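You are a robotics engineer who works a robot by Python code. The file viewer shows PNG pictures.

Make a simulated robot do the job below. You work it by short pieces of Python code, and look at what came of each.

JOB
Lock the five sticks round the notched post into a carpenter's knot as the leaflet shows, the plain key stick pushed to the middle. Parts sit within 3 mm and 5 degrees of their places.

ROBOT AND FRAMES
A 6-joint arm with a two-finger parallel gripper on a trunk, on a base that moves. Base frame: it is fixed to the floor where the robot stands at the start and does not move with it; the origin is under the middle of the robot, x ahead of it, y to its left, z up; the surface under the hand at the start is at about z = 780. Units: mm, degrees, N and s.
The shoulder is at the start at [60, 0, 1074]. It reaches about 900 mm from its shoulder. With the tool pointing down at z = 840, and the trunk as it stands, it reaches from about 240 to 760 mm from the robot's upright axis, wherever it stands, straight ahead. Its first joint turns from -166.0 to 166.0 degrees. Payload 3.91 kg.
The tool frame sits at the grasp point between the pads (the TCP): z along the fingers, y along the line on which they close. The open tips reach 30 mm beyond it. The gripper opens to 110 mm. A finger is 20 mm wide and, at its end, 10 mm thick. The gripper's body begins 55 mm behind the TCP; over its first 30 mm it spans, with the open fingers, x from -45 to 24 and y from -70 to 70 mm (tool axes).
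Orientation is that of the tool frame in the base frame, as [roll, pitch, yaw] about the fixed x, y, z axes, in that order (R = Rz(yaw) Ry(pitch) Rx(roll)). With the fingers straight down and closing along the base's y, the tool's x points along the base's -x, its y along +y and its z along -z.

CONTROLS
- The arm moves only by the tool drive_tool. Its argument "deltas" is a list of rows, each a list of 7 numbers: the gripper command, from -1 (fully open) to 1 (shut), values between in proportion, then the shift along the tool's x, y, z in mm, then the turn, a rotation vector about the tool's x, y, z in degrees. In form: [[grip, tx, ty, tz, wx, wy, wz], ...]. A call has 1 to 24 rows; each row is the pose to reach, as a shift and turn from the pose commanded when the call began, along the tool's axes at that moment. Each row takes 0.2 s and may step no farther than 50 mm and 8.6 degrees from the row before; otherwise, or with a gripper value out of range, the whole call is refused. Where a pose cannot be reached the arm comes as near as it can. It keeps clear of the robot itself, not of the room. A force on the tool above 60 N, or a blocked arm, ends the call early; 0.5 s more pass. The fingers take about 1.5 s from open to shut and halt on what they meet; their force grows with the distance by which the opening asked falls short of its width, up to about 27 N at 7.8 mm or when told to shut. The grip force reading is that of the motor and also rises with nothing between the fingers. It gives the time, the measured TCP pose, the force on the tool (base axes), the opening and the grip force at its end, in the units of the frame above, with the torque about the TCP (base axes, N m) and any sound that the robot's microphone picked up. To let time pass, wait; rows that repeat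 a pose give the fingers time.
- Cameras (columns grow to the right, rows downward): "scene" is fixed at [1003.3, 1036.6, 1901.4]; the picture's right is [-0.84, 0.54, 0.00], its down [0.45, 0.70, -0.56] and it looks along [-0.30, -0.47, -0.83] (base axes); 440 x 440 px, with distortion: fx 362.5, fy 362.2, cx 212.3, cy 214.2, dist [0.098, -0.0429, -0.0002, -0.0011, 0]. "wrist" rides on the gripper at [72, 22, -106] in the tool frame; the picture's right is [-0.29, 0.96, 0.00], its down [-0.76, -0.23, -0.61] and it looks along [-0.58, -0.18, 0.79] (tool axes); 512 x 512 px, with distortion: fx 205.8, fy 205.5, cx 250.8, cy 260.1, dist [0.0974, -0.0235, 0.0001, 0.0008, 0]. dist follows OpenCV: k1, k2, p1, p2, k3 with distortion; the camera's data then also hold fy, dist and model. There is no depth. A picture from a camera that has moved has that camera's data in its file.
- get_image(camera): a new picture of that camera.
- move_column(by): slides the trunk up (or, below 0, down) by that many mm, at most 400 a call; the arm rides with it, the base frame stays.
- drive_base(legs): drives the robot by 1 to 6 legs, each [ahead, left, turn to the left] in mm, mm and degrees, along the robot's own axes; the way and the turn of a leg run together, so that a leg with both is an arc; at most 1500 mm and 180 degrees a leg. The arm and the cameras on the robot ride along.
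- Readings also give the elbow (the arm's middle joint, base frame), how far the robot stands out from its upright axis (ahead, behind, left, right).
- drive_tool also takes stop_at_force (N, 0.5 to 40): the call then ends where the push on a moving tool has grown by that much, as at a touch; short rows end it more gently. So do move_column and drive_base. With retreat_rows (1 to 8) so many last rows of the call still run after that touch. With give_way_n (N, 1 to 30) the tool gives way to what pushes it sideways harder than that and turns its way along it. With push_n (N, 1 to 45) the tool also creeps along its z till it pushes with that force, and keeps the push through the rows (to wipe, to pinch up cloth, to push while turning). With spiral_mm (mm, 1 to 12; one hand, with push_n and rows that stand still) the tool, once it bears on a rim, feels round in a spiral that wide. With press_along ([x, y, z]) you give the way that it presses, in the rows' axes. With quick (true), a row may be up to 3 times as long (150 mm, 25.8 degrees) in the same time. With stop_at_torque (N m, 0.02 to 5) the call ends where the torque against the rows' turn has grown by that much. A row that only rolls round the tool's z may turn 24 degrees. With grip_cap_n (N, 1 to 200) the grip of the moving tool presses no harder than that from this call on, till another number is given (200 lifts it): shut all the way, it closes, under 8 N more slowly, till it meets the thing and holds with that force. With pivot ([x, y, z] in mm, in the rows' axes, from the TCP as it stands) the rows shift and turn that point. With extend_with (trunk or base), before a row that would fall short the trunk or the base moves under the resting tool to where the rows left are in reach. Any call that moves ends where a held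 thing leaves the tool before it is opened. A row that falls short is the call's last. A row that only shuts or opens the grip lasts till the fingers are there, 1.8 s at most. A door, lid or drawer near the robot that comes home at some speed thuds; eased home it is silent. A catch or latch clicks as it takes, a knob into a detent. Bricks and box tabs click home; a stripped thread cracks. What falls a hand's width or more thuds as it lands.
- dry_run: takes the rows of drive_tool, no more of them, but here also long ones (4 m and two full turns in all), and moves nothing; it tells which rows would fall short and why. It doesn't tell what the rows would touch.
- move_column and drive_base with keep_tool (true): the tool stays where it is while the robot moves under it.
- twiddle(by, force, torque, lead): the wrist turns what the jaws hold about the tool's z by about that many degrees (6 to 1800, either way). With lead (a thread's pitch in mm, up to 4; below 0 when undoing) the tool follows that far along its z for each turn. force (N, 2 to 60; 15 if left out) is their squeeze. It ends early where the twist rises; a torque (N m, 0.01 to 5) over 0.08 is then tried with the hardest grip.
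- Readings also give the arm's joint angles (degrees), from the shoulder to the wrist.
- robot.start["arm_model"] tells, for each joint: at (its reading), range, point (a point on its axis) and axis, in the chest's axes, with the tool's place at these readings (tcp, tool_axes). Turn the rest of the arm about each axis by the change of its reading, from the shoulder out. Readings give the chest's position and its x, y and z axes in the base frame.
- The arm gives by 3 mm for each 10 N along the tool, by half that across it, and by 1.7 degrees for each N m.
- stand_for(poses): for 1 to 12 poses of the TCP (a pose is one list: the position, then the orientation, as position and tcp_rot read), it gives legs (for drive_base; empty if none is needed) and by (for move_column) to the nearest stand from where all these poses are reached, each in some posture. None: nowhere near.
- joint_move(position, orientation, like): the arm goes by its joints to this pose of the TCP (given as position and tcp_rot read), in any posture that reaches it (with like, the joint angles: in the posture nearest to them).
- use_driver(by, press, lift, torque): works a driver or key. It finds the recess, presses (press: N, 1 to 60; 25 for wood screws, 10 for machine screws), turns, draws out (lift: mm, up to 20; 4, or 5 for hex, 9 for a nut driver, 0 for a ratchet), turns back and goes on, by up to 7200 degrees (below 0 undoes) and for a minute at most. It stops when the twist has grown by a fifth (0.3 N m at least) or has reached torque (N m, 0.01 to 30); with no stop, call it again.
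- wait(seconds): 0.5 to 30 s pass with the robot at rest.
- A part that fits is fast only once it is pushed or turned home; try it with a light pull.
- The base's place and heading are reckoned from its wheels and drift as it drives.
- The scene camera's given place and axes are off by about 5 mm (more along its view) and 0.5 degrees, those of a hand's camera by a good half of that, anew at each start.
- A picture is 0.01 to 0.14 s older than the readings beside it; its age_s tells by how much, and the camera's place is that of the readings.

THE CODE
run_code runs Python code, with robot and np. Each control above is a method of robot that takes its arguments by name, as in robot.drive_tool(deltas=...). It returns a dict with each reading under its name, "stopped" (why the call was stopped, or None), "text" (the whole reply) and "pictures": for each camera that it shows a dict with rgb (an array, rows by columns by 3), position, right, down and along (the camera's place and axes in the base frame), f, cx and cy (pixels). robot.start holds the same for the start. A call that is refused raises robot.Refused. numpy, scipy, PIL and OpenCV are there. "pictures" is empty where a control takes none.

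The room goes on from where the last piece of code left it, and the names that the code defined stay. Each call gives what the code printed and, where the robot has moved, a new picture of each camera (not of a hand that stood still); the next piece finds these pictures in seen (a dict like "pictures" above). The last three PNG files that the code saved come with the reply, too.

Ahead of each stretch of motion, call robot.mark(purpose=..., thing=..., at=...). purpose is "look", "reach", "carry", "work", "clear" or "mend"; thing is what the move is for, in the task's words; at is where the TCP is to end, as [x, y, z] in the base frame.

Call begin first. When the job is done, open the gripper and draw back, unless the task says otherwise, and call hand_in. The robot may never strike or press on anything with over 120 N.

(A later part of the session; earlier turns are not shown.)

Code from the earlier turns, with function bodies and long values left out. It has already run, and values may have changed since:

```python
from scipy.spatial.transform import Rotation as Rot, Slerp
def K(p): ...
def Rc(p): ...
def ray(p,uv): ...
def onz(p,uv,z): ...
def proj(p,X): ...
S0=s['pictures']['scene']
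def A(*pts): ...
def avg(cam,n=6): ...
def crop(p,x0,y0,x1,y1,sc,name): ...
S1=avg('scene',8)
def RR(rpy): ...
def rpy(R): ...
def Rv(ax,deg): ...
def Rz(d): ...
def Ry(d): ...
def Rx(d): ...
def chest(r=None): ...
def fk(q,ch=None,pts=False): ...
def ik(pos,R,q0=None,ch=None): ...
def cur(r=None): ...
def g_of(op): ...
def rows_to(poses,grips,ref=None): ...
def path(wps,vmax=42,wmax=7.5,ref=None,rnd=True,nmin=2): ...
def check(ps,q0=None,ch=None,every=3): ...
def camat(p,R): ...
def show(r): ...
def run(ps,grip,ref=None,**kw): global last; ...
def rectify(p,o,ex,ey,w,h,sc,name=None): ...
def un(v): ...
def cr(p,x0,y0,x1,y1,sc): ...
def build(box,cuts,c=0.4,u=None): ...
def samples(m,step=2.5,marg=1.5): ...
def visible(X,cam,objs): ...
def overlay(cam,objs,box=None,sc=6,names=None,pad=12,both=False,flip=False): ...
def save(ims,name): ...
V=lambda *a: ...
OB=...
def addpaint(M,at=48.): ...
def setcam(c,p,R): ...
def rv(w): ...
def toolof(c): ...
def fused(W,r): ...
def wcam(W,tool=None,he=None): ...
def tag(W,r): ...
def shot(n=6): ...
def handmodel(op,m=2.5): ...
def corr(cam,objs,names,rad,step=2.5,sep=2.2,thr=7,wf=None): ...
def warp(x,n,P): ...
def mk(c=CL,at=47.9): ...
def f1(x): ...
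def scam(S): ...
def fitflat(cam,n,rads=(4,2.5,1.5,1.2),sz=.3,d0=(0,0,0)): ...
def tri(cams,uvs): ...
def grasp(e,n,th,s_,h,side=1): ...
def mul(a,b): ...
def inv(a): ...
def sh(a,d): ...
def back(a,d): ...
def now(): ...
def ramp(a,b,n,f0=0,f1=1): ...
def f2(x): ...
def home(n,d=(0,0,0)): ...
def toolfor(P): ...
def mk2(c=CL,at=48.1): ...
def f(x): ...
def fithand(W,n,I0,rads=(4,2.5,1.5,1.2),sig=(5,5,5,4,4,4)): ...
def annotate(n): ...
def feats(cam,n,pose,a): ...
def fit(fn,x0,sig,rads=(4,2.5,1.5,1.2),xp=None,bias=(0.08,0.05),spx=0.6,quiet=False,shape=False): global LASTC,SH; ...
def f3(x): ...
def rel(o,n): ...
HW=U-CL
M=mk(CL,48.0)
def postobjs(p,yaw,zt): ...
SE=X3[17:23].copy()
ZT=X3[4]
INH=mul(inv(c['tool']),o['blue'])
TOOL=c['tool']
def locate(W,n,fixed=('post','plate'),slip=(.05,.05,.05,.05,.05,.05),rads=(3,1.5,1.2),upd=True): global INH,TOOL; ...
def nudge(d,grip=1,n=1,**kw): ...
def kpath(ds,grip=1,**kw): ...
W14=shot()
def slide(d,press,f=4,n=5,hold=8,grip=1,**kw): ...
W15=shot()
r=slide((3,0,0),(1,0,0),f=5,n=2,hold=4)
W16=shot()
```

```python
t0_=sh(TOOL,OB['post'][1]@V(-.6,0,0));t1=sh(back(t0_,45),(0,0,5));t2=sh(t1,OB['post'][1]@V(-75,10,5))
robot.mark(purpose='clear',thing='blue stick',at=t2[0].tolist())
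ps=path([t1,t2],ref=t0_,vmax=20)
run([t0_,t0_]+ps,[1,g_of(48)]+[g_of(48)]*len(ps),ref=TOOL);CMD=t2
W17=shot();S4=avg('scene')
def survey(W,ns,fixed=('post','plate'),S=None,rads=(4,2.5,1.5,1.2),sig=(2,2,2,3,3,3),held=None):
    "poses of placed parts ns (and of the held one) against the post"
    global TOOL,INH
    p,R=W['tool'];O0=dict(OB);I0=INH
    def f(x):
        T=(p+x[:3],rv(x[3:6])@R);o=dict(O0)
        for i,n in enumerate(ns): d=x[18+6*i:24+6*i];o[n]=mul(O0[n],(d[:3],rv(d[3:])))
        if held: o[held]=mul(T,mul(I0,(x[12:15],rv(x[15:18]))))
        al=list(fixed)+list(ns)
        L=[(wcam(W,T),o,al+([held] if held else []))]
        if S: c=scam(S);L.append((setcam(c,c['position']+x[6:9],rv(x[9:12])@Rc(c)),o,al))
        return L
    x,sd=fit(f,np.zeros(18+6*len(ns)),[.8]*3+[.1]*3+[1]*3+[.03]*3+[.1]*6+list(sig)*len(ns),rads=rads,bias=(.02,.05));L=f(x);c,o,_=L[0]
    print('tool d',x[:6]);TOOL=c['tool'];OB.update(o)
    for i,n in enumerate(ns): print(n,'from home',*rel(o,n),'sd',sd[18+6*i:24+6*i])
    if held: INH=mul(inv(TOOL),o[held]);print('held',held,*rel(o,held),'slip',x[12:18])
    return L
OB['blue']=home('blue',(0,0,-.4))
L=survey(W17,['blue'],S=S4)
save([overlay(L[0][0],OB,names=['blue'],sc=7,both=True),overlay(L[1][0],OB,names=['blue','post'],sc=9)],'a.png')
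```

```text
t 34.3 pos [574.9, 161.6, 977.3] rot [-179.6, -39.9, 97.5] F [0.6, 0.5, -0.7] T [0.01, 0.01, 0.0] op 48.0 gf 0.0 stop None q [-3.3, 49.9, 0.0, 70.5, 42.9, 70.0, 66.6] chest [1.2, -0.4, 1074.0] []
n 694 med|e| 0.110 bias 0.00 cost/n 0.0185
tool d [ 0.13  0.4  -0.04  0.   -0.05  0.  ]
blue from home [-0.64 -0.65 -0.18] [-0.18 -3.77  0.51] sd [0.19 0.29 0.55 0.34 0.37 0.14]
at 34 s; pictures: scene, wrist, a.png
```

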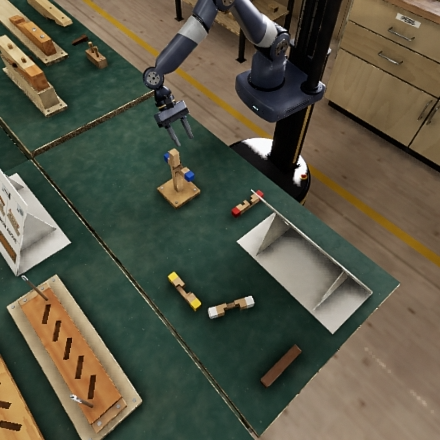

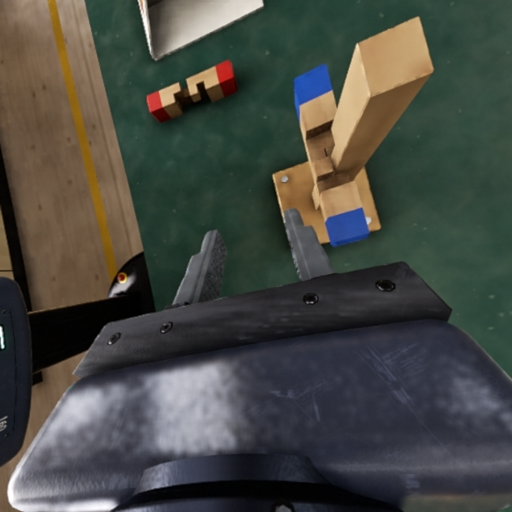

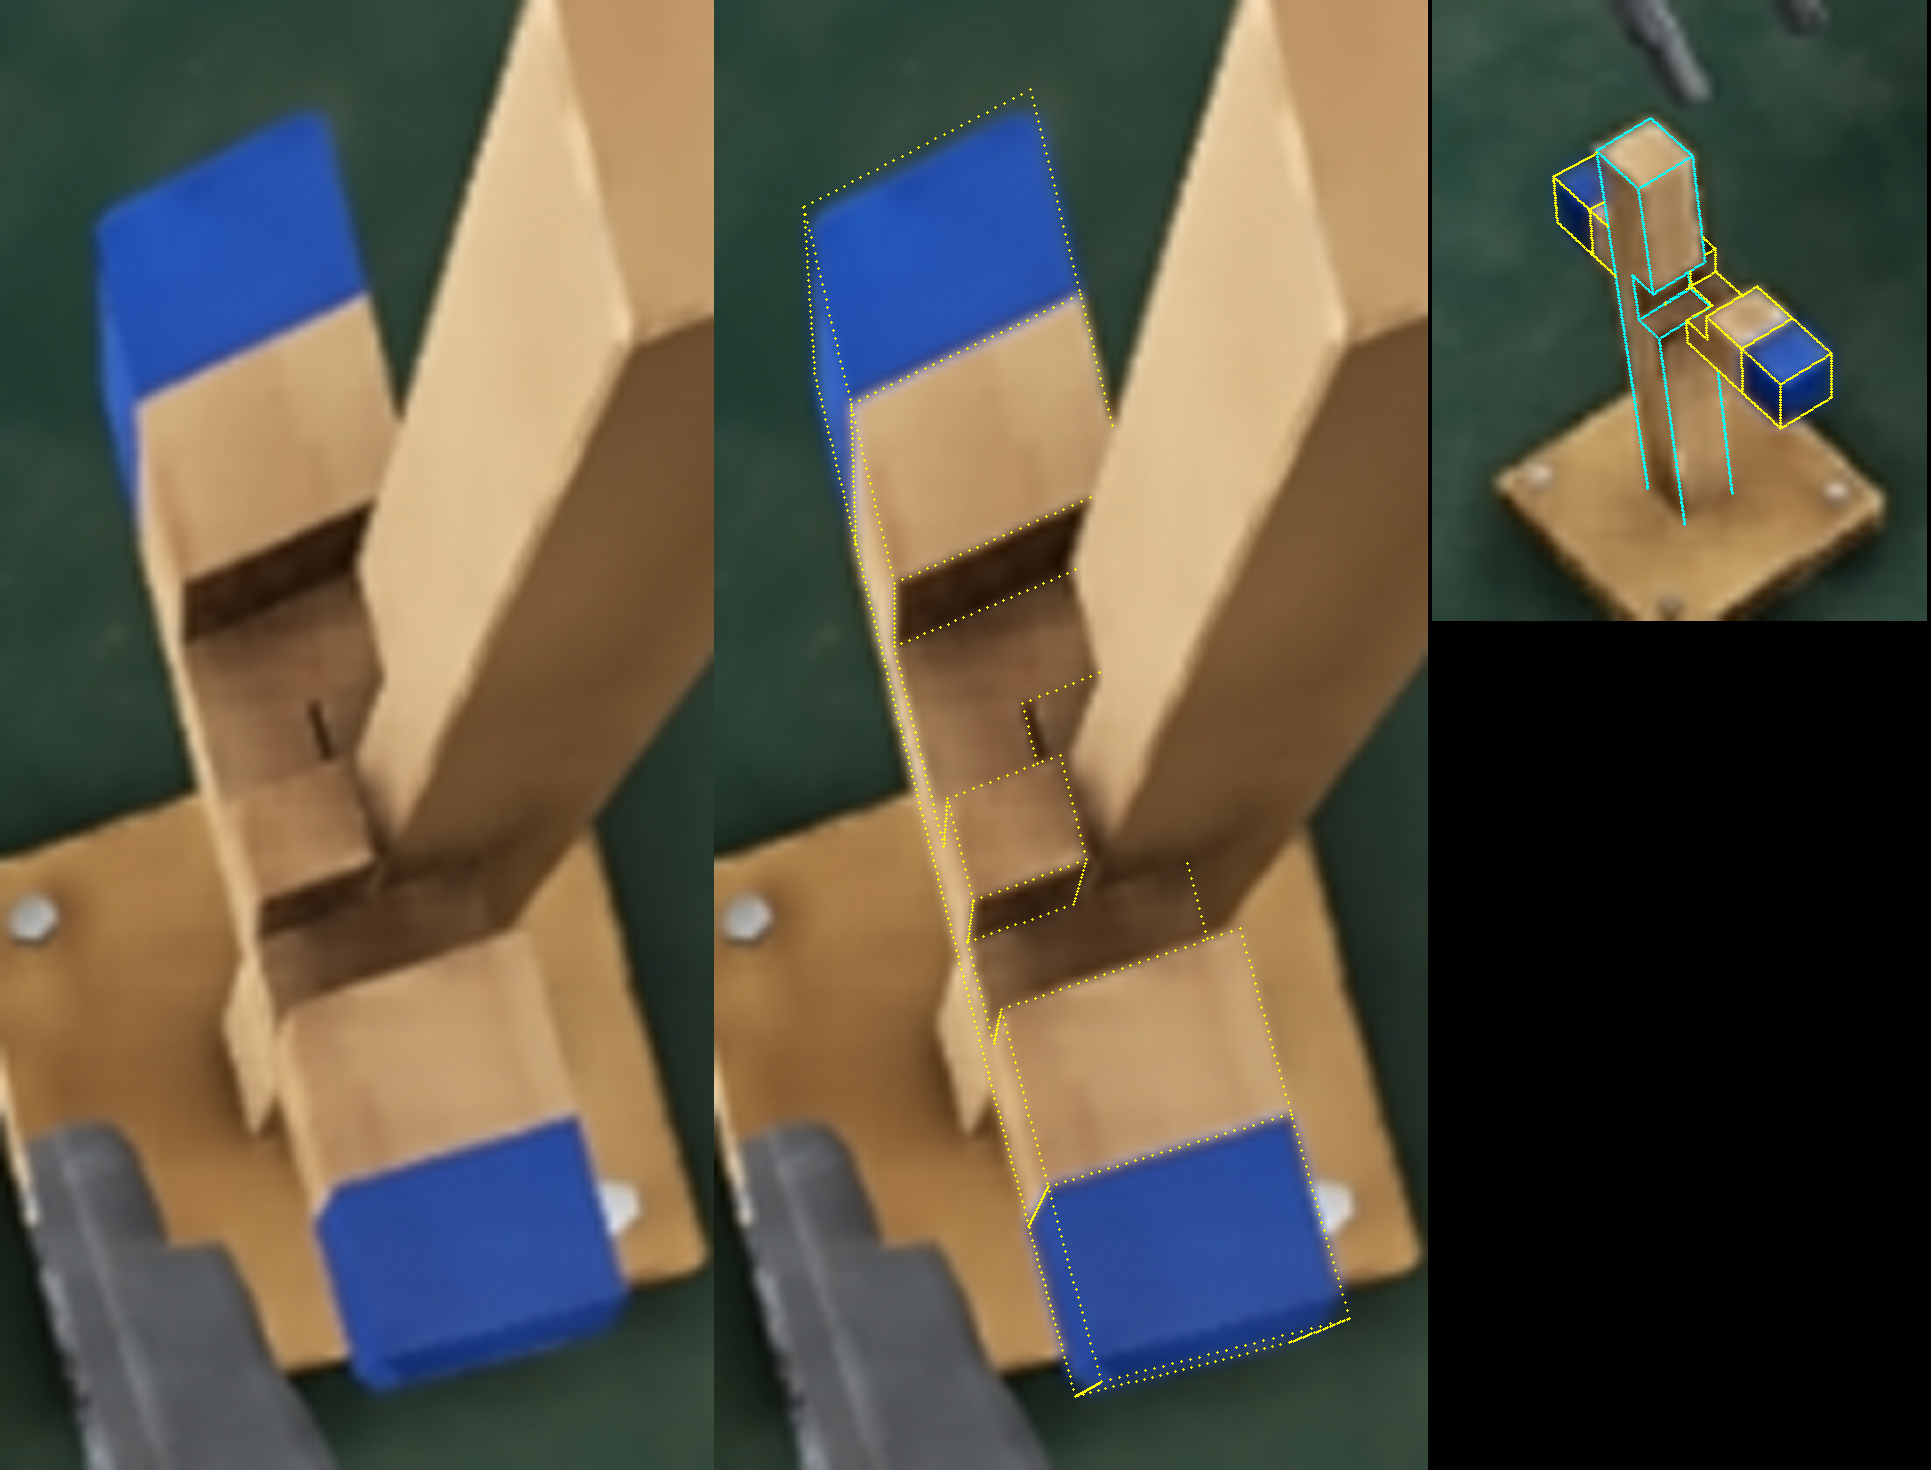

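```python
LB0,LB1,LT0=V(402,521,782),V(344,942,782),V(549,541,1043);LT1=LT0+LB1-LB0
uu,vv=np.meshgrid(np.linspace(0,1,43),np.linspace(0,1,31));LEAF=(LB0+uu[...,None]*(LB1-LB0)+vv[...,None]*(LT0-LB0)).reshape(-1,3)
gus=[]
for fr in(.17,.83):
    a=LB0+fr*(LB1-LB0);b=a+.8*(LT0-LB0);c_=a+V(189,27,0)
    gus+=[a+(b-a)*i+(c_-a)*j for i in np.linspace(0,1,20) for j in np.linspace(0,1-i,8)]
LEAF=np.vstack([LEAF,gus])
def segd(P,a,b):
    t=np.clip((P-a)@(b-a)/((b-a)@(b-a)),0,1);return np.linalg.norm(P-a-t[:,None]*(b-a),axis=1).min()
def boxd(P,T,b):
    Q=(P-T[0])@T[1];b=np.array(b,float);return np.linalg.norm(np.maximum(0,np.maximum(b[:,0]-Q,Q-b[:,1])),axis=1).min()
def clear(q,ch,P=None,op=60):
    P=LEAF if P is None else P
    p,R,J=fk(q,ch,True);T=(p,R)
    return dict(up=segd(P,J[1],J[3])-70,fore=min(segd(P,J[3],J[5]),segd(P,J[4],J[5]))-58,wr=segd(P,J[5],p-110*R[:,2])-52,body=boxd(P,T,[[-45,30],[-75,75],[-115,-55]]),cam=boxd(P,T,[[30,97],[-5,48],[-140,-92]]),fing=boxd(P,T,[[-10,10],[-op/2-15,op/2+15],[-55,30]]))
def check(ps,q0=None,ch=None,every=3,P=None):
    q=q0
    for i,(p,R) in enumerate(ps):
        q,e=ik(p,R,q,ch);cl=clear(q,ch,P);k=min(cl,key=cl.get)
        if i%every==0 or i==len(ps)-1 or e>1 or cl[k]<20: print(i,p.round(),q.round(),'err',round(e,1),'clear',k,round(cl[k]))
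    return q
for n in('yellow','white','key'): OB[n][0][2]=ZT+HW;OB[n]=fitflat(scam(S1),n,(2,1.5,1.2))
ch2=(V(160,460,1074),np.eye(3))
GR=grasp((-1,0,0),(0,0,1),30,36,-5.2)
for nm,T,q6 in [('here',TOOL,60),('red pick',mul(OB['red'],GR),0),('red put',mul(home('red'),GR),130),('red over',mul(home('red',(0,-20,35)),GR),130),
   ('yel pick',mul(OB['yellow'],grasp((0,-1,0),(0,0,-1),35,50,-4,-1)),-80),('yel put',mul(home('yellow'),grasp((0,-1,0),(0,0,1),40,40,-3)),60),
   ('white pick',mul(OB['white'],grasp((0,0,1),(0,1,0),15,45,-6)),30),('key pick',mul(OB['key'],grasp((-1,0,0),(0,0,1),20,50,-6)),-140)]:
    print(nm,end=' ');check([T],[0,40,0,80,0,60,q6],ch2)
```

```text
n 87 med|e| 0.066 bias 0.08 cost/n 0.0048
yellow [840.46 608.53 793.2 ] [ 180.      0.   -172.41] d [-1.1  -3.33 -0.   -0.14] [0.58 0.75 0.3  0.72]
n 109 med|e| 0.082 bias 0.07 cost/n 0.0070
white [744.32 734.42 793.2 ] [90.    0.   74.09] d [-0.47 -2.99  0.   -0.14] [0.64 0.52 0.3  0.61]
n 195 med|e| 0.187 bias 0.06 cost/n 0.0205
key [720.54 949.99 793.2 ] [0.   0.   8.73] d [ 0.42 -3.98 -0.   -0.1 ] [1.61 0.34 0.3  0.34]
here 0 [575. 162. 978.] [49. 55.  0. 61. 21. 98. 30.] err 0.0 clear up 241
red pick 0 [518. 446. 814.] [-0. 55.  0. 99. -5. 55. -4.] err 0.0 clear fore 33
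red put 0 [590. 219. 951.] [ 44.  32.   0. 106.  48.  32.  89.] err 0.0 clear up 241
red over 0 [593. 199. 986.] [ 45.  29.   0. 102.  41.  38.  96.] err 0.0 clear up 241
yel pick 0 [849. 542. 814.] [   3.   82.    0.   34.   36.   75. -114.] err 0.0 clear up 72
yel put 0 [647. 180. 963.] [ 43.  61.   0.  51.  24. 100.  37.] err 0.0 clear up 236
white pick 0 [795. 720. 816.] [-21.  84.   0.  22.   9.  85.  36.] err 0.0 clear up 22
key pick 0 [661. 941. 815.] [ -52.   72.    0.   52.  -20.   43. -124.] err 0.0 clear fore -19
at 34 s; pictures: none, as the robot has not moved
```

```python
for b in [(175,470,1145),(190,500,1145)]:
  ch2=(V(*b),np.eye(3));print(b)
  for nm,T,q6 in [('here',TOOL,60),('red pick',mul(OB['red'],GR),0),('red put',mul(home('red'),GR),130),
   ('yel pick',mul(OB['yellow'],grasp((0,-1,0),(0,0,-1),35,50,-4,-1)),-80),('yel put',mul(home('yellow'),grasp((0,-1,0),(0,0,1),40,40,-3)),60),
   ('white pick',mul(OB['white'],grasp((0,0,1),(0,1,0),15,40,-6)),30),('white pick25',mul(OB['white'],grasp((0,0,1),(0,1,0),25,36,-6)),30),('key pick',mul(OB['key'],grasp((-1,0,0),(0,0,1),0,50,-9)),-140),('key pick',mul(OB['key'],grasp((-1,0,0),(0,0,1),10,50,-9)),-140)]:
    print(nm,end=' ');q=check([T],[0,40,0,80,0,60,q6],ch2)
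    if nm=='red pick': print({k:round(v) for k,v in clear(q,ch2).items()})
```

```text
(175, 470, 1145)
here 0 [575. 162. 978.] [51. 61.  0. 63. 19. 92. 26.] err 0.0 clear up 260
red pick 0 [518. 446. 814.] [ 1. 66.  0. 98. -7. 46. -4.] err 0.0 clear fore 38
{'up': 184, 'fore': 38, 'wr': 65, 'body': 47, 'cam': 42, 'fing': 79}
red put 0 [590. 219. 951.] [ 46.  42.   0. 107.  65.  27.  66.] err 0.0 clear body 250
yel pick 0 [849. 542. 814.] [   4.   88.    0.   34.   37.   70. -118.] err 0.0 clear up 95
yel put 0 [647. 180. 963.] [44. 67.  0. 52. 23. 94. 32.] err 0.0 clear up 250
white pick 0 [790. 721. 816.] [-21.  88.   0.  28.   9.  76.  34.] err 0.0 clear up 71
white pick25 0 [791. 721. 814.] [-20.  98.   0.   8.  14.  94.  34.] err 0.0 clear up 12
key pick 0 [671. 942. 814.] [ -47.   86.    0.   32.   -0.   62. -141.] err 0.0 clear fore 22
key pick 0 [666. 942. 814.] [ -50.   81.    0.   44.   -9.   48. -133.] err 0.0 clear fore 15
(190, 500, 1145)
here 0 [575. 162. 978.] [54. 63.  0. 59. 18. 94. 24.] err 0.0 clear up 241
red pick 0 [518. 446. 814.] [  6.  65.   0. 101. -10.  44.  -5.] err 0.0 clear fore 39
{'up': 174, 'fore': 39, 'wr': 65, 'body': 47, 'cam': 42, 'fing': 79}
red put 0 [590. 219. 951.] [ 51.  43.   0. 105.  61.  29.  67.] err 0.0 clear up 243
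yel pick 0 [849. 542. 814.] [   7.   86.    0.   39.   36.   69. -122.] err 0.0 clear up 93
yel put 0 [647. 180. 963.] [47. 69.  0. 49. 22. 96. 30.] err 0.0 clear up 229
white pick 0 [790. 721. 816.] [-19.  83.   0.  39.   9.  70.  31.] err 0.0 clear up 92
white pick25 0 [791. 721. 814.] [-18.  91.   0.  25.  13.  86.  30.] err 0.0 clear up 54
key pick 0 [671. 942. 814.] [ -46.   80.    0.   45.   -0.   55. -142.] err 0.0 clear fore 42
key pick 0 [666. 942. 814.] [ -49.   76.    0.   55.  -10.   41. -133.] err 0.0 clear fore 27
at 34 s; pictures: none, as the robot has not moved
```

```python
robot.mark(purpose='reach',thing='red stick',at=mul(OB['red'],GR)[0].tolist())
last=robot.move_column(by=70,keep_tool=True);show(last)
last=robot.drive_base(legs=[[194,496,0]],keep_tool=True);show(last);print(last['text'])
W18=shot()
save(overlay(wcam(W18),OB,names=['blue','post','plate','red'],sc=4),'a.png')
```

```text
t 36.1 pos [574.9, 160.5, 975.2] rot [-179.6, -39.9, 97.5] F [0.5, 0.0, 0.5] T [-0.03, 0.0, -0.02] op 48.0 gf 0.0 stop None q [-3.3, 57.0, 0.0, 71.3, 45.2, 64.3, 60.6] chest [1.1, 1.0, 1142.4] []
t 47.3 pos [575.8, 150.0, 977.2] rot [-179.5, -40.1, 97.9] F [-0.9, -0.2, -0.1] T [0.02, 0.0, -0.01] op 48.0 gf 0.0 stop None q [54.0, 62.1, 0.0, 60.1, 17.5, 94.0, 23.9] chest [193.0, 481.1, 1143.4] []
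t: 47.3
position: [575.8, 150.0, 977.2]
tcp_rot: [-179.5, -40.1, 97.9]
contact_force: [-0.9, -0.2, -0.1]
ft_torque: [0.02, 0.0, -0.01]
opening: 48.0
grip_force: 0.0
joint angles: [54.0, 62.1, 0.0, 60.1, 17.5, 94.0, 23.9]
elbow: [435.4, 236.4, 1337.9]
trunk travel left (down, up): [-584.0, 6.0]
robot x, y, heading: [191.3, 482.7, 0.2]
stands out: [455.0, 296.0, 296.0, 532.0]
chest position: [193.0, 481.1, 1143.4]
chest axes: [[1.0, 0.0082, -0.0006], [-0.0082, 1.0, 0.0007], [0.0006, -0.0007, 1.0]]
at 47 s; pictures: scene, wrist, a.png
```

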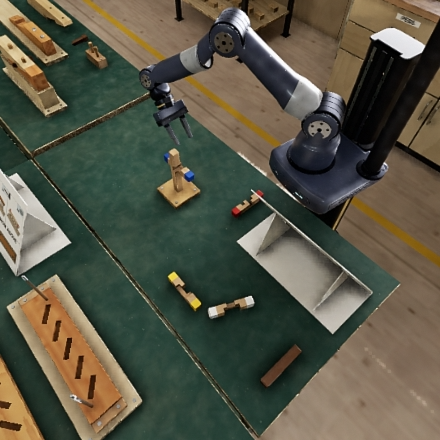

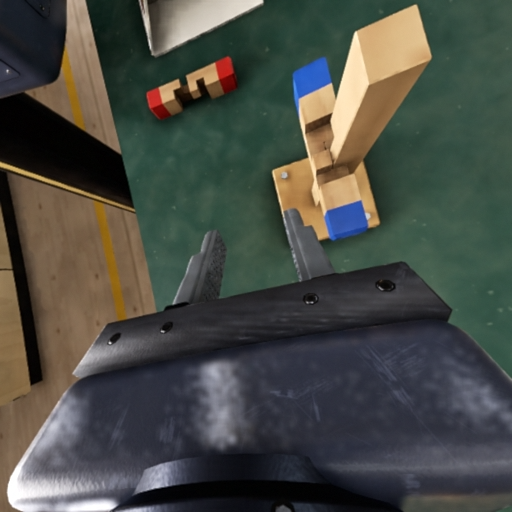

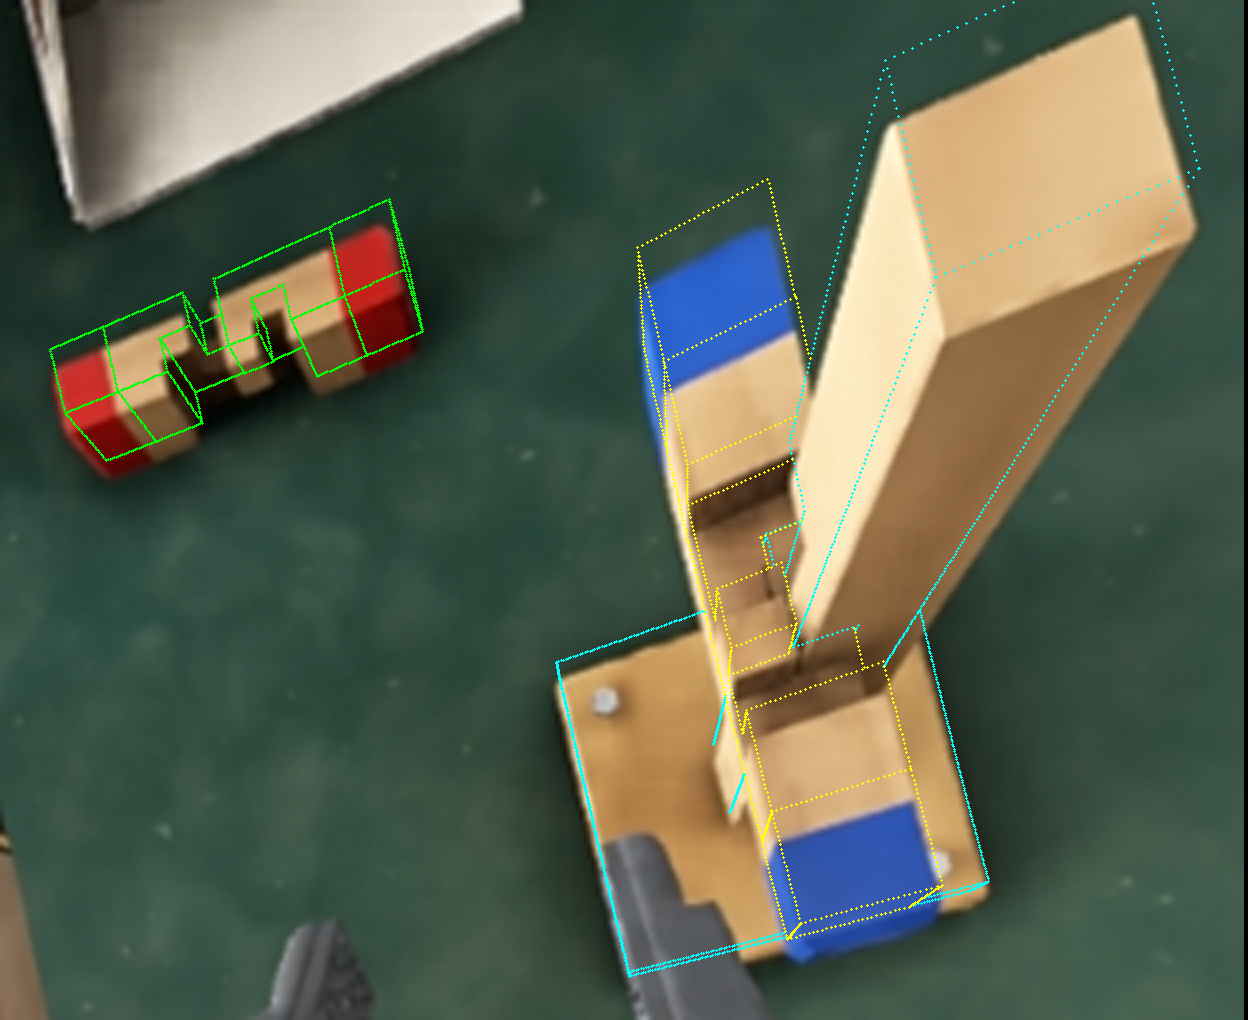

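```python
Kc=OB['post'][0].copy()
def wt(x): return (Kc+x[:3]-Rz(x[3])@Kc,Rz(x[3]))
def f(x):
    T=wt(x);p,R=W18['tool'];return [(wcam(W18,(p,rv([x[4],x[5],0])@R)),{n:mul(T,v) for n,v in OB.items()},['post','plate','red'])]
x,sd=fit(f,V(0.5,-7.5,0,0,0,0),[5,5,2,1,.08,.08],rads=(5,3,1.5,1.2));print(x,sd)
WT=wt(x);OB={n:mul(WT,v) for n,v in OB.items()};LEAF=LEAF@WT[1].T+WT[0];ZT+=x[2]
def scam(S): return setcam(S,*mul(WT,(S0['position']+SE[:3],rv(SE[3:])@Rc(S0))))
L=survey(W18,['blue'],S=avg('scene'),rads=(2,1.2))
tg=mul(OB['red'],GR);pre=sh(back(tg,15),(0,0,28))
Rm=Slerp([0,1],Rot.from_matrix([TOOL[1],pre[1]]))
ps=path([(V(490,225,985),Rm(.1).as_matrix()),(V(490,355,945),Rm(.7).as_matrix()),pre],ref=TOOL,vmax=34)
def knotpts(ns): return np.vstack([samples(M[n],6)[0]@OB[n][1].T+OB[n][0] for n in ns])
check(ps,every=2,P=np.vstack([LEAF,knotpts(['post','blue'])]));print(robot.dry_run(deltas=rows_to(ps,[0]*len(ps),TOOL))['text'])
```

```text
n 457 med|e| 0.081 bias 0.05 cost/n 0.0161
[ 0.01 -6.05 -0.48  0.39  0.06 -0.04] [0.13 0.22 0.24 0.05 0.04 0.04]
n 699 med|e| 0.099 bias 0.01 cost/n 0.0150
tool d [ 0.11  0.19 -0.19  0.01 -0.07  0.  ]
blue from home [-0.69 -0.81  0.12] [-0.35 -3.92  0.48] sd [0.16 0.29 0.5  0.3  0.32 0.12]
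0 [568. 157. 978.] [54. 61.  0. 63. 17. 93. 23.] err 0.0 clear fing 30
2 [525. 194. 982.] [54. 54.  0. 77. 14. 87. 17.] err 0.0 clear body 59
4 [492. 234. 982.] [53. 49.  0. 88. 11. 81. 11.] err 0.0 clear body 59
6 [490. 268. 972.] [47. 47.  0. 93.  7. 77.  5.] err 0.0 clear body 39
8 [490. 302. 961.] [39. 46.  0. 98.  3. 72. -0.] err 0.0 clear body 54
10 [490. 336. 951.] [ 31.  45.   0. 102.  -1.  66.  -4.] err 0.0 clear wr 64
12 [498. 374. 924.] [ 22.  48.   0. 105.  -4.  59.  -6.] err 0.0 clear body 62
14 [514. 417. 879.] [ 10.  54.   0. 104.  -7.  52.  -6.] err 0.0 clear body 42
16 [524. 440. 854.] [  5.  58.   0. 103.  -8.  48.  -5.] err 0.0 clear body 35
every row is in reach
at 47 s; pictures: scene, wrist
```

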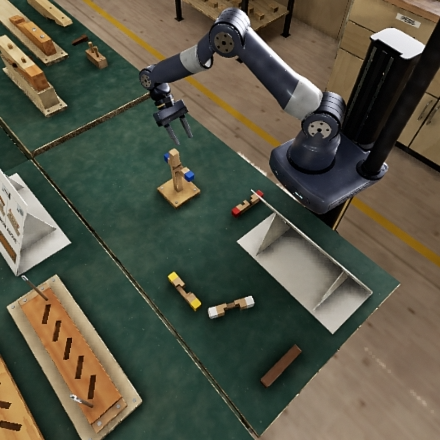

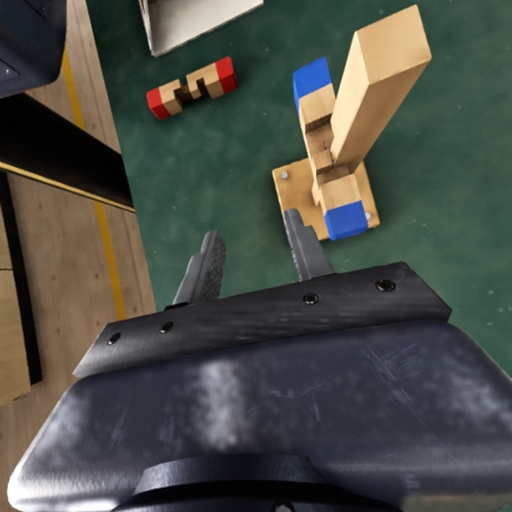

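```python
robot.mark(purpose='reach',thing='red stick',at=tg[0].tolist())
run(ps,g_of(48),ref=TOOL);CMD=pre
W19=shot();print(pre[0],W19['tool'][0])
OB['red']=fitflat(wcam(W19),'red',sz=1.5)
save(overlay(wcam(W19),OB,names=['red'],sc=6,both=True,pad=25),'a.png')
```

```text
t 51.0 pos [524.1, 441.3, 852.7] rot [-179.7, -30.3, -171.8] F [-0.4, 0.5, 0.3] T [-0.01, -0.02, 0.01] op 48.0 gf 0.0 stop None q [4.5, 58.6, 0.0, 102.8, -8.4, 48.5, -5.1] chest [193.6, 482.3, 1143.8] []
[523.58 440.18 854.49] [524.43 441.04 853.64]
n 160 med|e| 0.070 bias 0.07 cost/n 0.0155
red [465.61 431.5  792.85] [   0.      0.   -171.66] d [-0.09 -0.18  0.13 -0.02] [0.11 0.1  0.29 0.1 ]
at 51 s; pictures: scene, wrist, a.png
```

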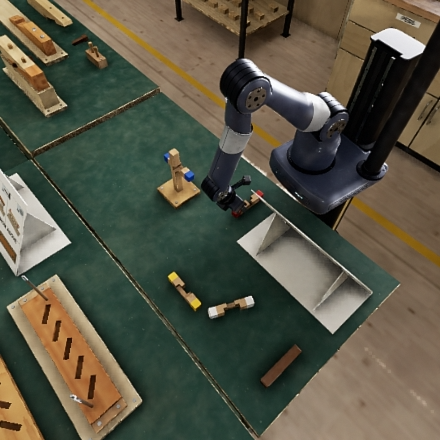

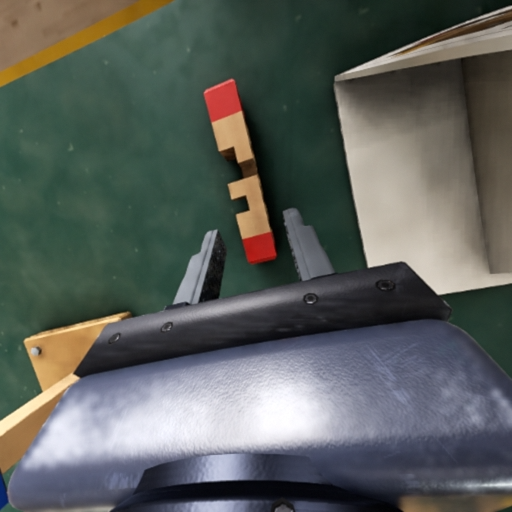

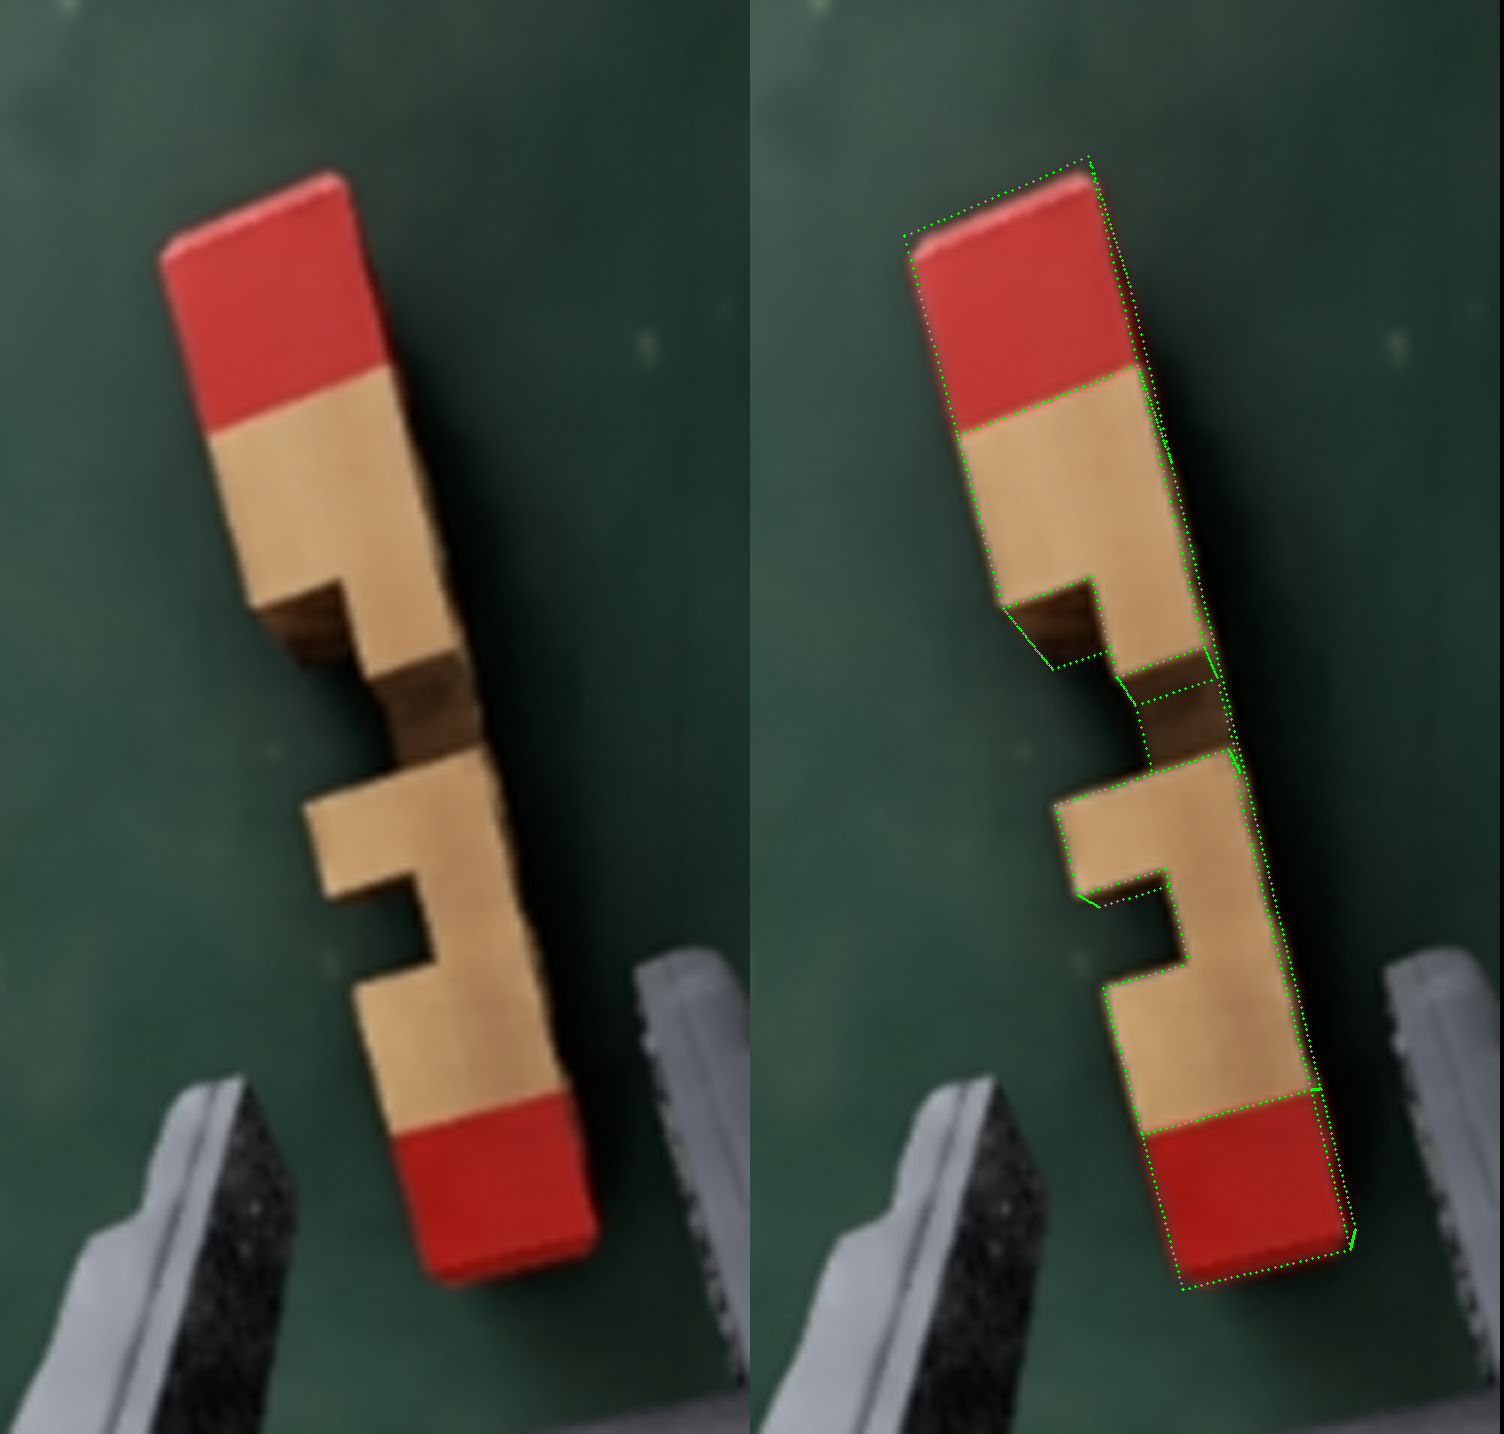

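```python
def pick(n,G,W,op0,lift=0.5):
    global CMD,INH,TOOL
    tg=mul(OB[n],G);tg=(tg[0]-0.25*tg[1][:,1]+V(0,0,lift),tg[1]);ref=W['tool']
    ps=path([tg],ref=ref,vmax=14)
    run(ps+[tg],ramp(op0,40,len(ps))+[1],ref=ref);CMD=tg
    Wg=shot();TOOL=Wg['tool'];print(tg[0],TOOL[0])
    I=fithand(Wg,n,inv(G));R=TOOL[1]@I[1];w=np.degrees(Rot.from_matrix(R@OB[n][1].T).as_rotvec());print('world rot change',w)
    INH=fithand(Wg,n,(I[0],TOOL[1].T@Rz(w[2])@OB[n][1]),rads=(1.5,1.2),sig=(5,5,5,.15,.15,.15))
    return Wg
W20=pick('red',GR,W19,48)
def heldclear(ps,n,P):
    e=M[n]['boxes'];b=np.c_[e[:,:,0].min(0),e[:,:,1].max(0)]
    cs=np.array([[b[0,i],b[1,j],b[2,k]] for i in(0,1) for j in(0,1) for k in(0,1)])
    print('held clear',[round(boxd(P,mul(T,INH),b)) for T in ps]);print('over table',[round((cs@mul(T,INH)[1].T+mul(T,INH)[0])[:,2].min()-ZT) for T in ps])
t1=toolfor(home('red',(0,-22,21)));R0_=CMD[1]
ps=path([sh(CMD,(0,-8,35)),(V(505,350,915),Rz(-50)@R0_),(V(480,250,965),Rz(-120)@R0_),(V(505,185,975),Rz(-172)@R0_),t1],ref=CMD,vmax=28,wmax=8)
P=np.vstack([LEAF,knotpts(['post','blue'])]);check(ps,every=2,P=P);heldclear(ps,'red',P)
```

```text
t 52.9 pos [514.8, 438.8, 816.2] rot [-179.9, -29.8, -171.8] F [0.0, 0.2, 0.2] T [-0.01, -0.02, -0.02] op 24.9 gf 26.9 stop None q [5.1, 64.5, 0.0, 102.3, -9.5, 42.7, -4.2] chest [193.5, 482.2, 1143.8] []
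[516.1  438.65 814.13] [514.57 438.88 816.12]
n 131 med|e| 0.072 bias 0.07 cost/n 0.0140
red in hand d [-0.9  -0.47 -1.64 -0.16 -0.21  0.1 ] sd [0.15 0.16 0.38 0.71 0.3  0.12]
world rot change [0.12 0.02 0.02]
n 132 med|e| 0.074 bias 0.07 cost/n 0.0136
red in hand d [ 0.    0.02 -0.01 -0.01 -0.    0.  ] sd [0.11 0.09 0.26 0.15 0.13 0.09]
0 [516. 436. 824.] [  5.  63.   0. 102.  -9.  44.  -5.] err 0.0 clear fore 42
2 [515. 420. 857.] [ 10.  58.   0. 104.  -7.  48.  -5.] err 0.0 clear body 44
4 [511. 395. 878.] [ 18.  54.   0. 104.  -2.  52.  -2.] err 0.0 clear body 36
6 [508. 369. 899.] [ 26.  51.   0. 104.   3.  55.   2.] err 0.0 clear wr 46
8 [503. 344. 917.] [ 34.  49.   0. 103.   7.  57.   7.] err 0.0 clear body 44
10 [498. 322. 929.] [ 41.  47.   0. 103.  12.  58.  12.] err 0.0 clear body 32
12 [492. 299. 941.] [ 48.  45.   0. 104.  17.  59.  18.] err 0.0 clear body 54
14 [487. 276. 952.] [ 54.  43.   0. 104.  22.  58.  24.] err 0.0 clear body 77
16 [482. 254. 963.] [ 60.  41.   0. 105.  27.  57.  30.] err 0.0 clear fing 87
18 [486. 233. 968.] [ 63.  40.   0. 106.  33.  54.  38.] err 0.0 clear fing 90
20 [494. 214. 971.] [ 65.  39.   0. 107.  40.  49.  46.] err 0.0 clear fing 91
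22 [502. 194. 974.] [ 65.  38.   0. 108.  47.  43.  54.] err 0.0 clear fing 95
24 [536. 187. 974.] [ 61.  39.   0. 107.  52.  37.  63.] err 0.0 clear fing 71
26 [584. 191. 974.] [ 54.  40.   0. 104.  54.  33.  72.] err 0.0 clear fing 32
27 [594. 191. 973.] [ 52.  41.   0. 103.  54.  32.  74.] err 0.0 clear fing 26
held clear [80, 83, 86, 87, 87, 85, 84, 84, 84, 84, 87, 93, 103, 111, 112, 107, 96, 77, 53, 31, 21, 14, 12, 9, 0, 2, 7, 7]
over table [8, 25, 42, 53, 63, 73, 84, 94, 102, 108, 114, 119, 125, 131, 136, 142, 147, 150, 152, 154, 155, 157, 158, 159, 159, 159, 158, 158]
at 53 s; pictures: scene, wrist
```

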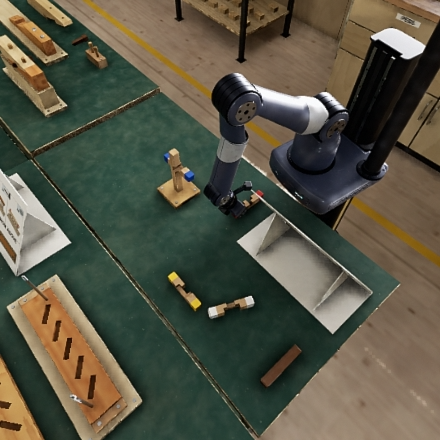

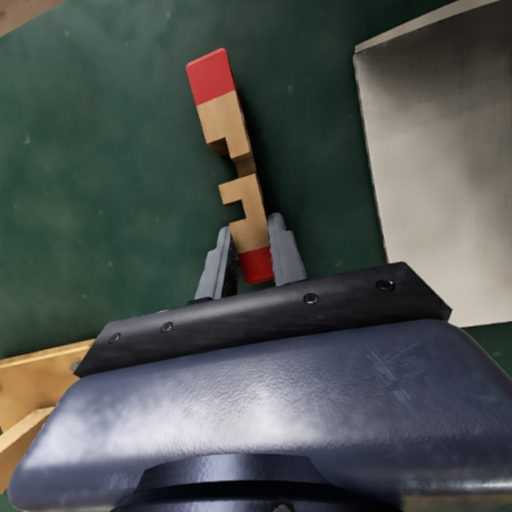

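```python
robot.mark(purpose='carry',thing='red stick',at=toolfor(home('red'))[0].tolist())
ta=(CMD[0]+V(0,-14,30),Rz(-4)@R0_);run(path([ta],ref=CMD,vmax=14),1,ref=CMD);CMD=ta
W21=shot();I=fithand(W21,'red',INH)
t1=toolfor(home('red',(0,-24,22)))
ps=path([(V(503,345,915),Rz(-54)@R0_),(V(478,245,968),Rz(-122)@R0_),(V(505,160,985),Rz(-172)@R0_),t1],ref=CMD,vmax=32,wmax=8.4)
check(ps,every=4,P=P);heldclear(ps,'red',P)
```

```text
t 54.4 pos [514.7, 426.9, 846.4] rot [179.8, -30.0, -175.5] F [0.9, -0.4, -0.5] T [0.0, -0.01, 0.03] op 24.9 gf 26.7 stop None q [8.4, 59.6, 0.0, 103.6, -8.4, 46.5, -5.0] chest [193.5, 482.1, 1143.8] []
n 132 med|e| 0.070 bias 0.07 cost/n 0.0165
red in hand d [-0.02  0.    0.04 -0.1   0.03 -0.03] sd [0.14 0.17 0.36 0.75 0.29 0.12]
0 [515. 420. 848.] [ 10.  59.   0. 103.  -7.  47.  -4.] err 0.0 clear body 46
4 [507. 370. 892.] [ 26.  52.   0. 104.   3.  54.   2.] err 0.0 clear wr 42
8 [497. 319. 929.] [ 42.  47.   0. 103.  13.  58.  12.] err 0.0 clear body 33
12 [484. 271. 954.] [ 55.  43.   0. 104.  23.  58.  25.] err 0.0 clear body 80
16 [487. 218. 973.] [ 64.  40.   0. 104.  34.  54.  41.] err 0.0 clear fing 94
20 [510. 167. 983.] [ 66.  39.   0. 104.  46.  44.  60.] err 0.0 clear fing 99
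24 [594. 189. 974.] [ 52.  41.   0. 103.  53.  33.  75.] err 0.0 clear fing 27
held clear [85, 85, 84, 83, 82, 81, 82, 84, 88, 96, 107, 113, 112, 104, 88, 64, 41, 30, 25, 21, 18, 11, 12, 9, 8]
over table [33, 42, 53, 65, 77, 89, 99, 107, 113, 120, 126, 133, 139, 145, 151, 155, 158, 161, 164, 166, 168, 166, 163, 160, 159]
at 54 s; pictures: scene, wrist
```

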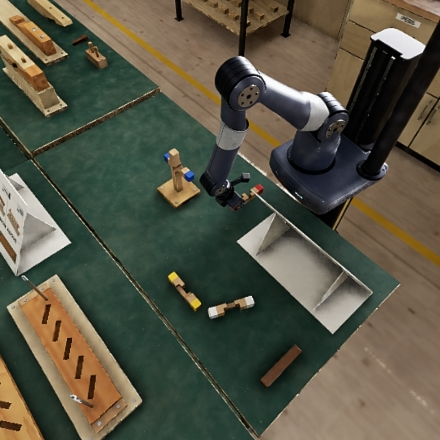

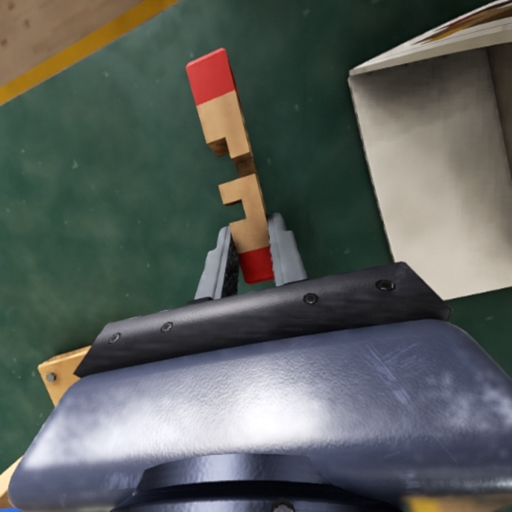

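```python
t1=toolfor(home('red',(0,-28,26)))
ps=path([(V(500,342,915),Rz(-54)@R0_),(V(478,240,968),Rz(-122)@R0_),(V(508,150,990),Rz(-172)@R0_),t1],ref=CMD,vmax=38,wmax=8.55)
check(ps,every=40,P=P);heldclear(ps,'red',P)
def steps(ps,ref): 
    a=[ref]+ps;return max(np.linalg.norm(u[0]-v[0]) for u,v in zip(a,a[1:])),max(np.degrees(Rot.from_matrix(u[1].T@v[1]).magnitude()) for u,v in zip(a,a[1:]))
print(len(ps),steps(ps,CMD))
run(ps,1,ref=CMD);CMD=t1
W22=shot();L=survey(W22,['blue'],held='red',sig=(.5,.5,.5,.7,.7,.7))
save(overlay(L[0][0],OB,names=['blue','post','red'],sc=5),'a.png')
```

```text
0 [515. 420. 848.] [ 10.  59.   0. 103.  -7.  47.  -4.] err 0.0 clear body 46
23 [595. 185. 978.] [ 53.  40.   0. 102.  52.  33.  76.] err 0.0 clear fing 27
held clear [85, 85, 85, 85, 84, 85, 86, 88, 93, 102, 112, 114, 110, 98, 78, 52, 35, 28, 24, 24, 16, 17, 14, 12]
over table [33, 42, 54, 66, 78, 90, 100, 108, 114, 121, 128, 134, 141, 148, 153, 157, 161, 165, 169, 172, 172, 168, 165, 163]
24 (np.float64(33.320904061698556), np.float64(8.527461509579648))
t 60.1 pos [593.7, 183.7, 979.0] rot [-180.0, -29.8, 8.5] F [-0.3, 0.3, -0.1] T [0.03, 0.03, 0.02] op 24.9 gf 27.1 stop None q [53.1, 40.2, 0.0, 101.9, 51.6, 33.8, 76.0] chest [192.0, 482.3, 1142.5] []
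n 372 med|e| 0.092 bias 0.02 cost/n 0.0221
tool d [ 0.59  0.02 -0.16  0.01 -0.02 -0.01]
blue from home [-0.71 -0.82  0.15] [-0.27 -3.89  0.46] sd [0.2  0.22 0.39 0.39 0.64 0.16]
held red [ -1.22 -28.58  26.85] [ 0.05 -0.01  0.05] slip [-0.03  0.02 -0.   -0.   -0.   -0.01]
at 60 s; pictures: scene, wrist, a.png
```

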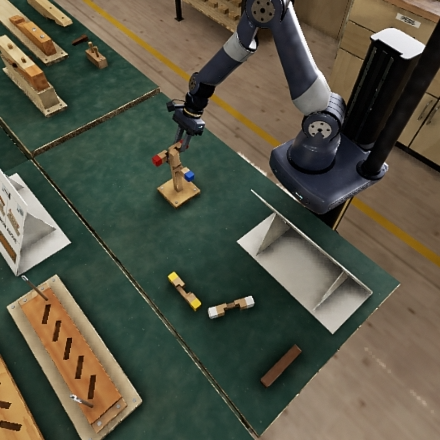

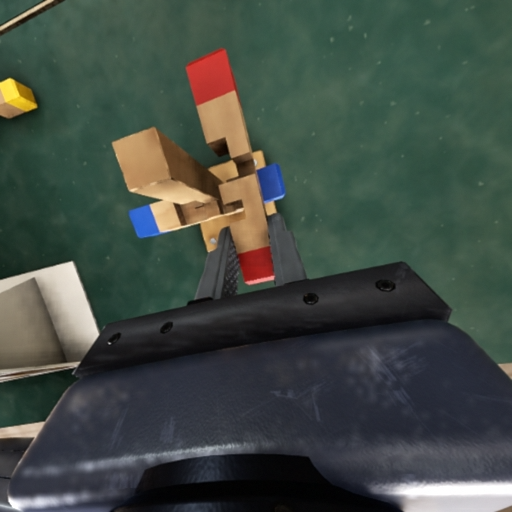

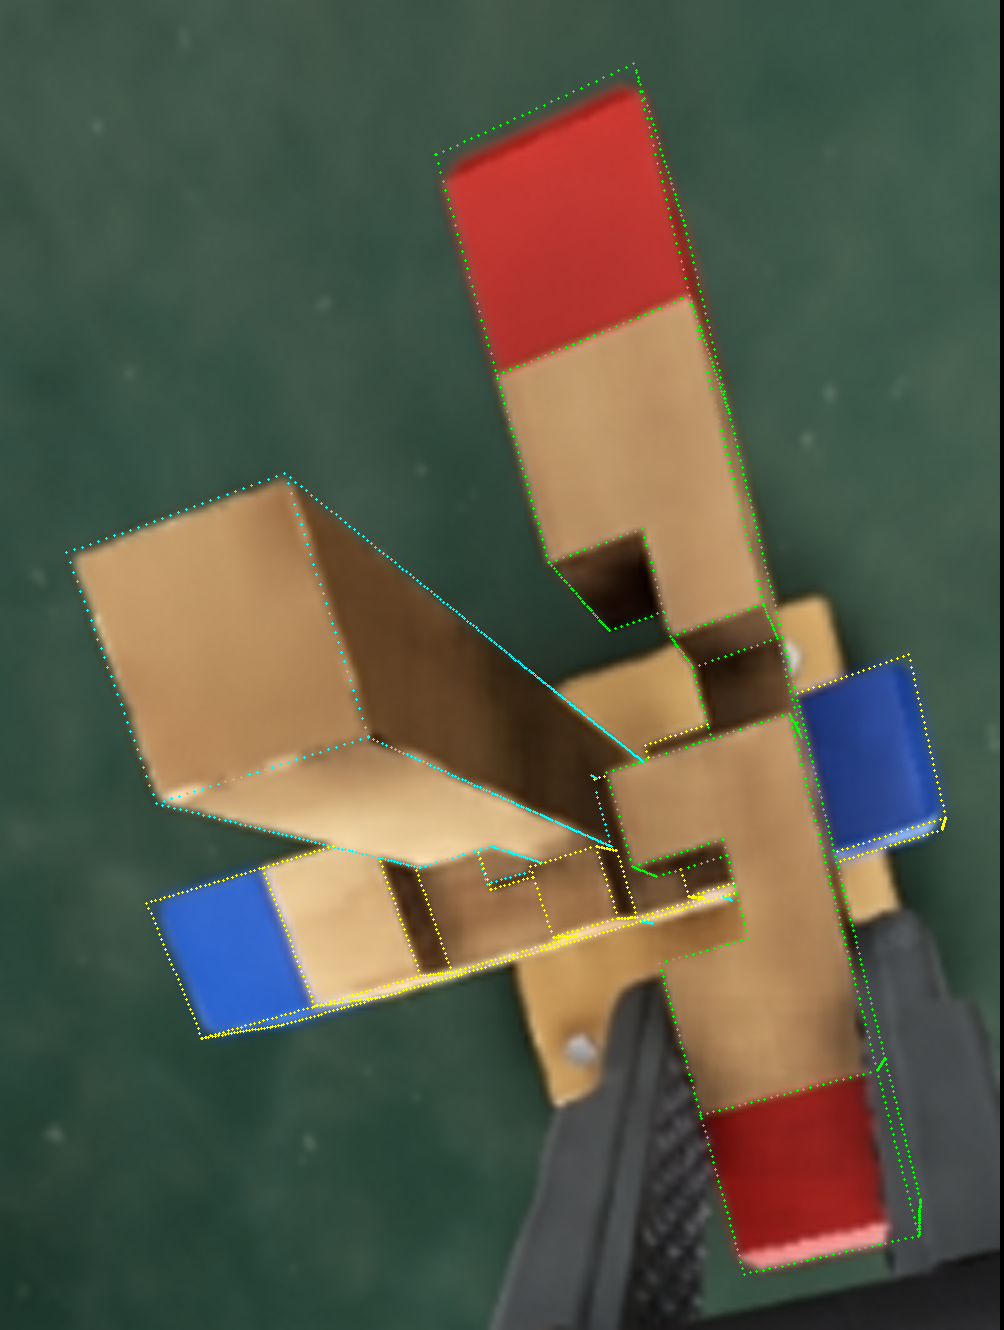

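```python
robot.mark(purpose='work',thing='red stick',at=toolfor(home('red'))[0].tolist())
t1=toolfor(home('red',(0,-14.2,19)))
run(path([t1],ref=TOOL,vmax=10),1,ref=TOOL)
W23=shot();c,o=locate(W23,'red',fixed=('post','plate','blue'))
```

```text
t 61.2 pos [592.5, 200.2, 971.2] rot [-180.0, -29.8, 8.6] F [-0.1, -0.8, 0.3] T [0.0, 0.06, 0.0] op 24.9 gf 27.1 stop None q [51.8, 40.2, 0.0, 104.3, 55.1, 31.7, 73.1] chest [192.0, 482.4, 1142.5] []
n 351 med|e| 0.105 bias 0.01 cost/n 0.0205
tool d [ 0.26 -0.29  0.19 -0.01  0.01  0.01] [0.11 0.13 0.2 ] slip [-0.  0. -0. -0. -0. -0.]
red from home [  0.4  -13.56  19.26] [-0.01 -0.02  0.09]
at 61 s; pictures: scene, wrist
```

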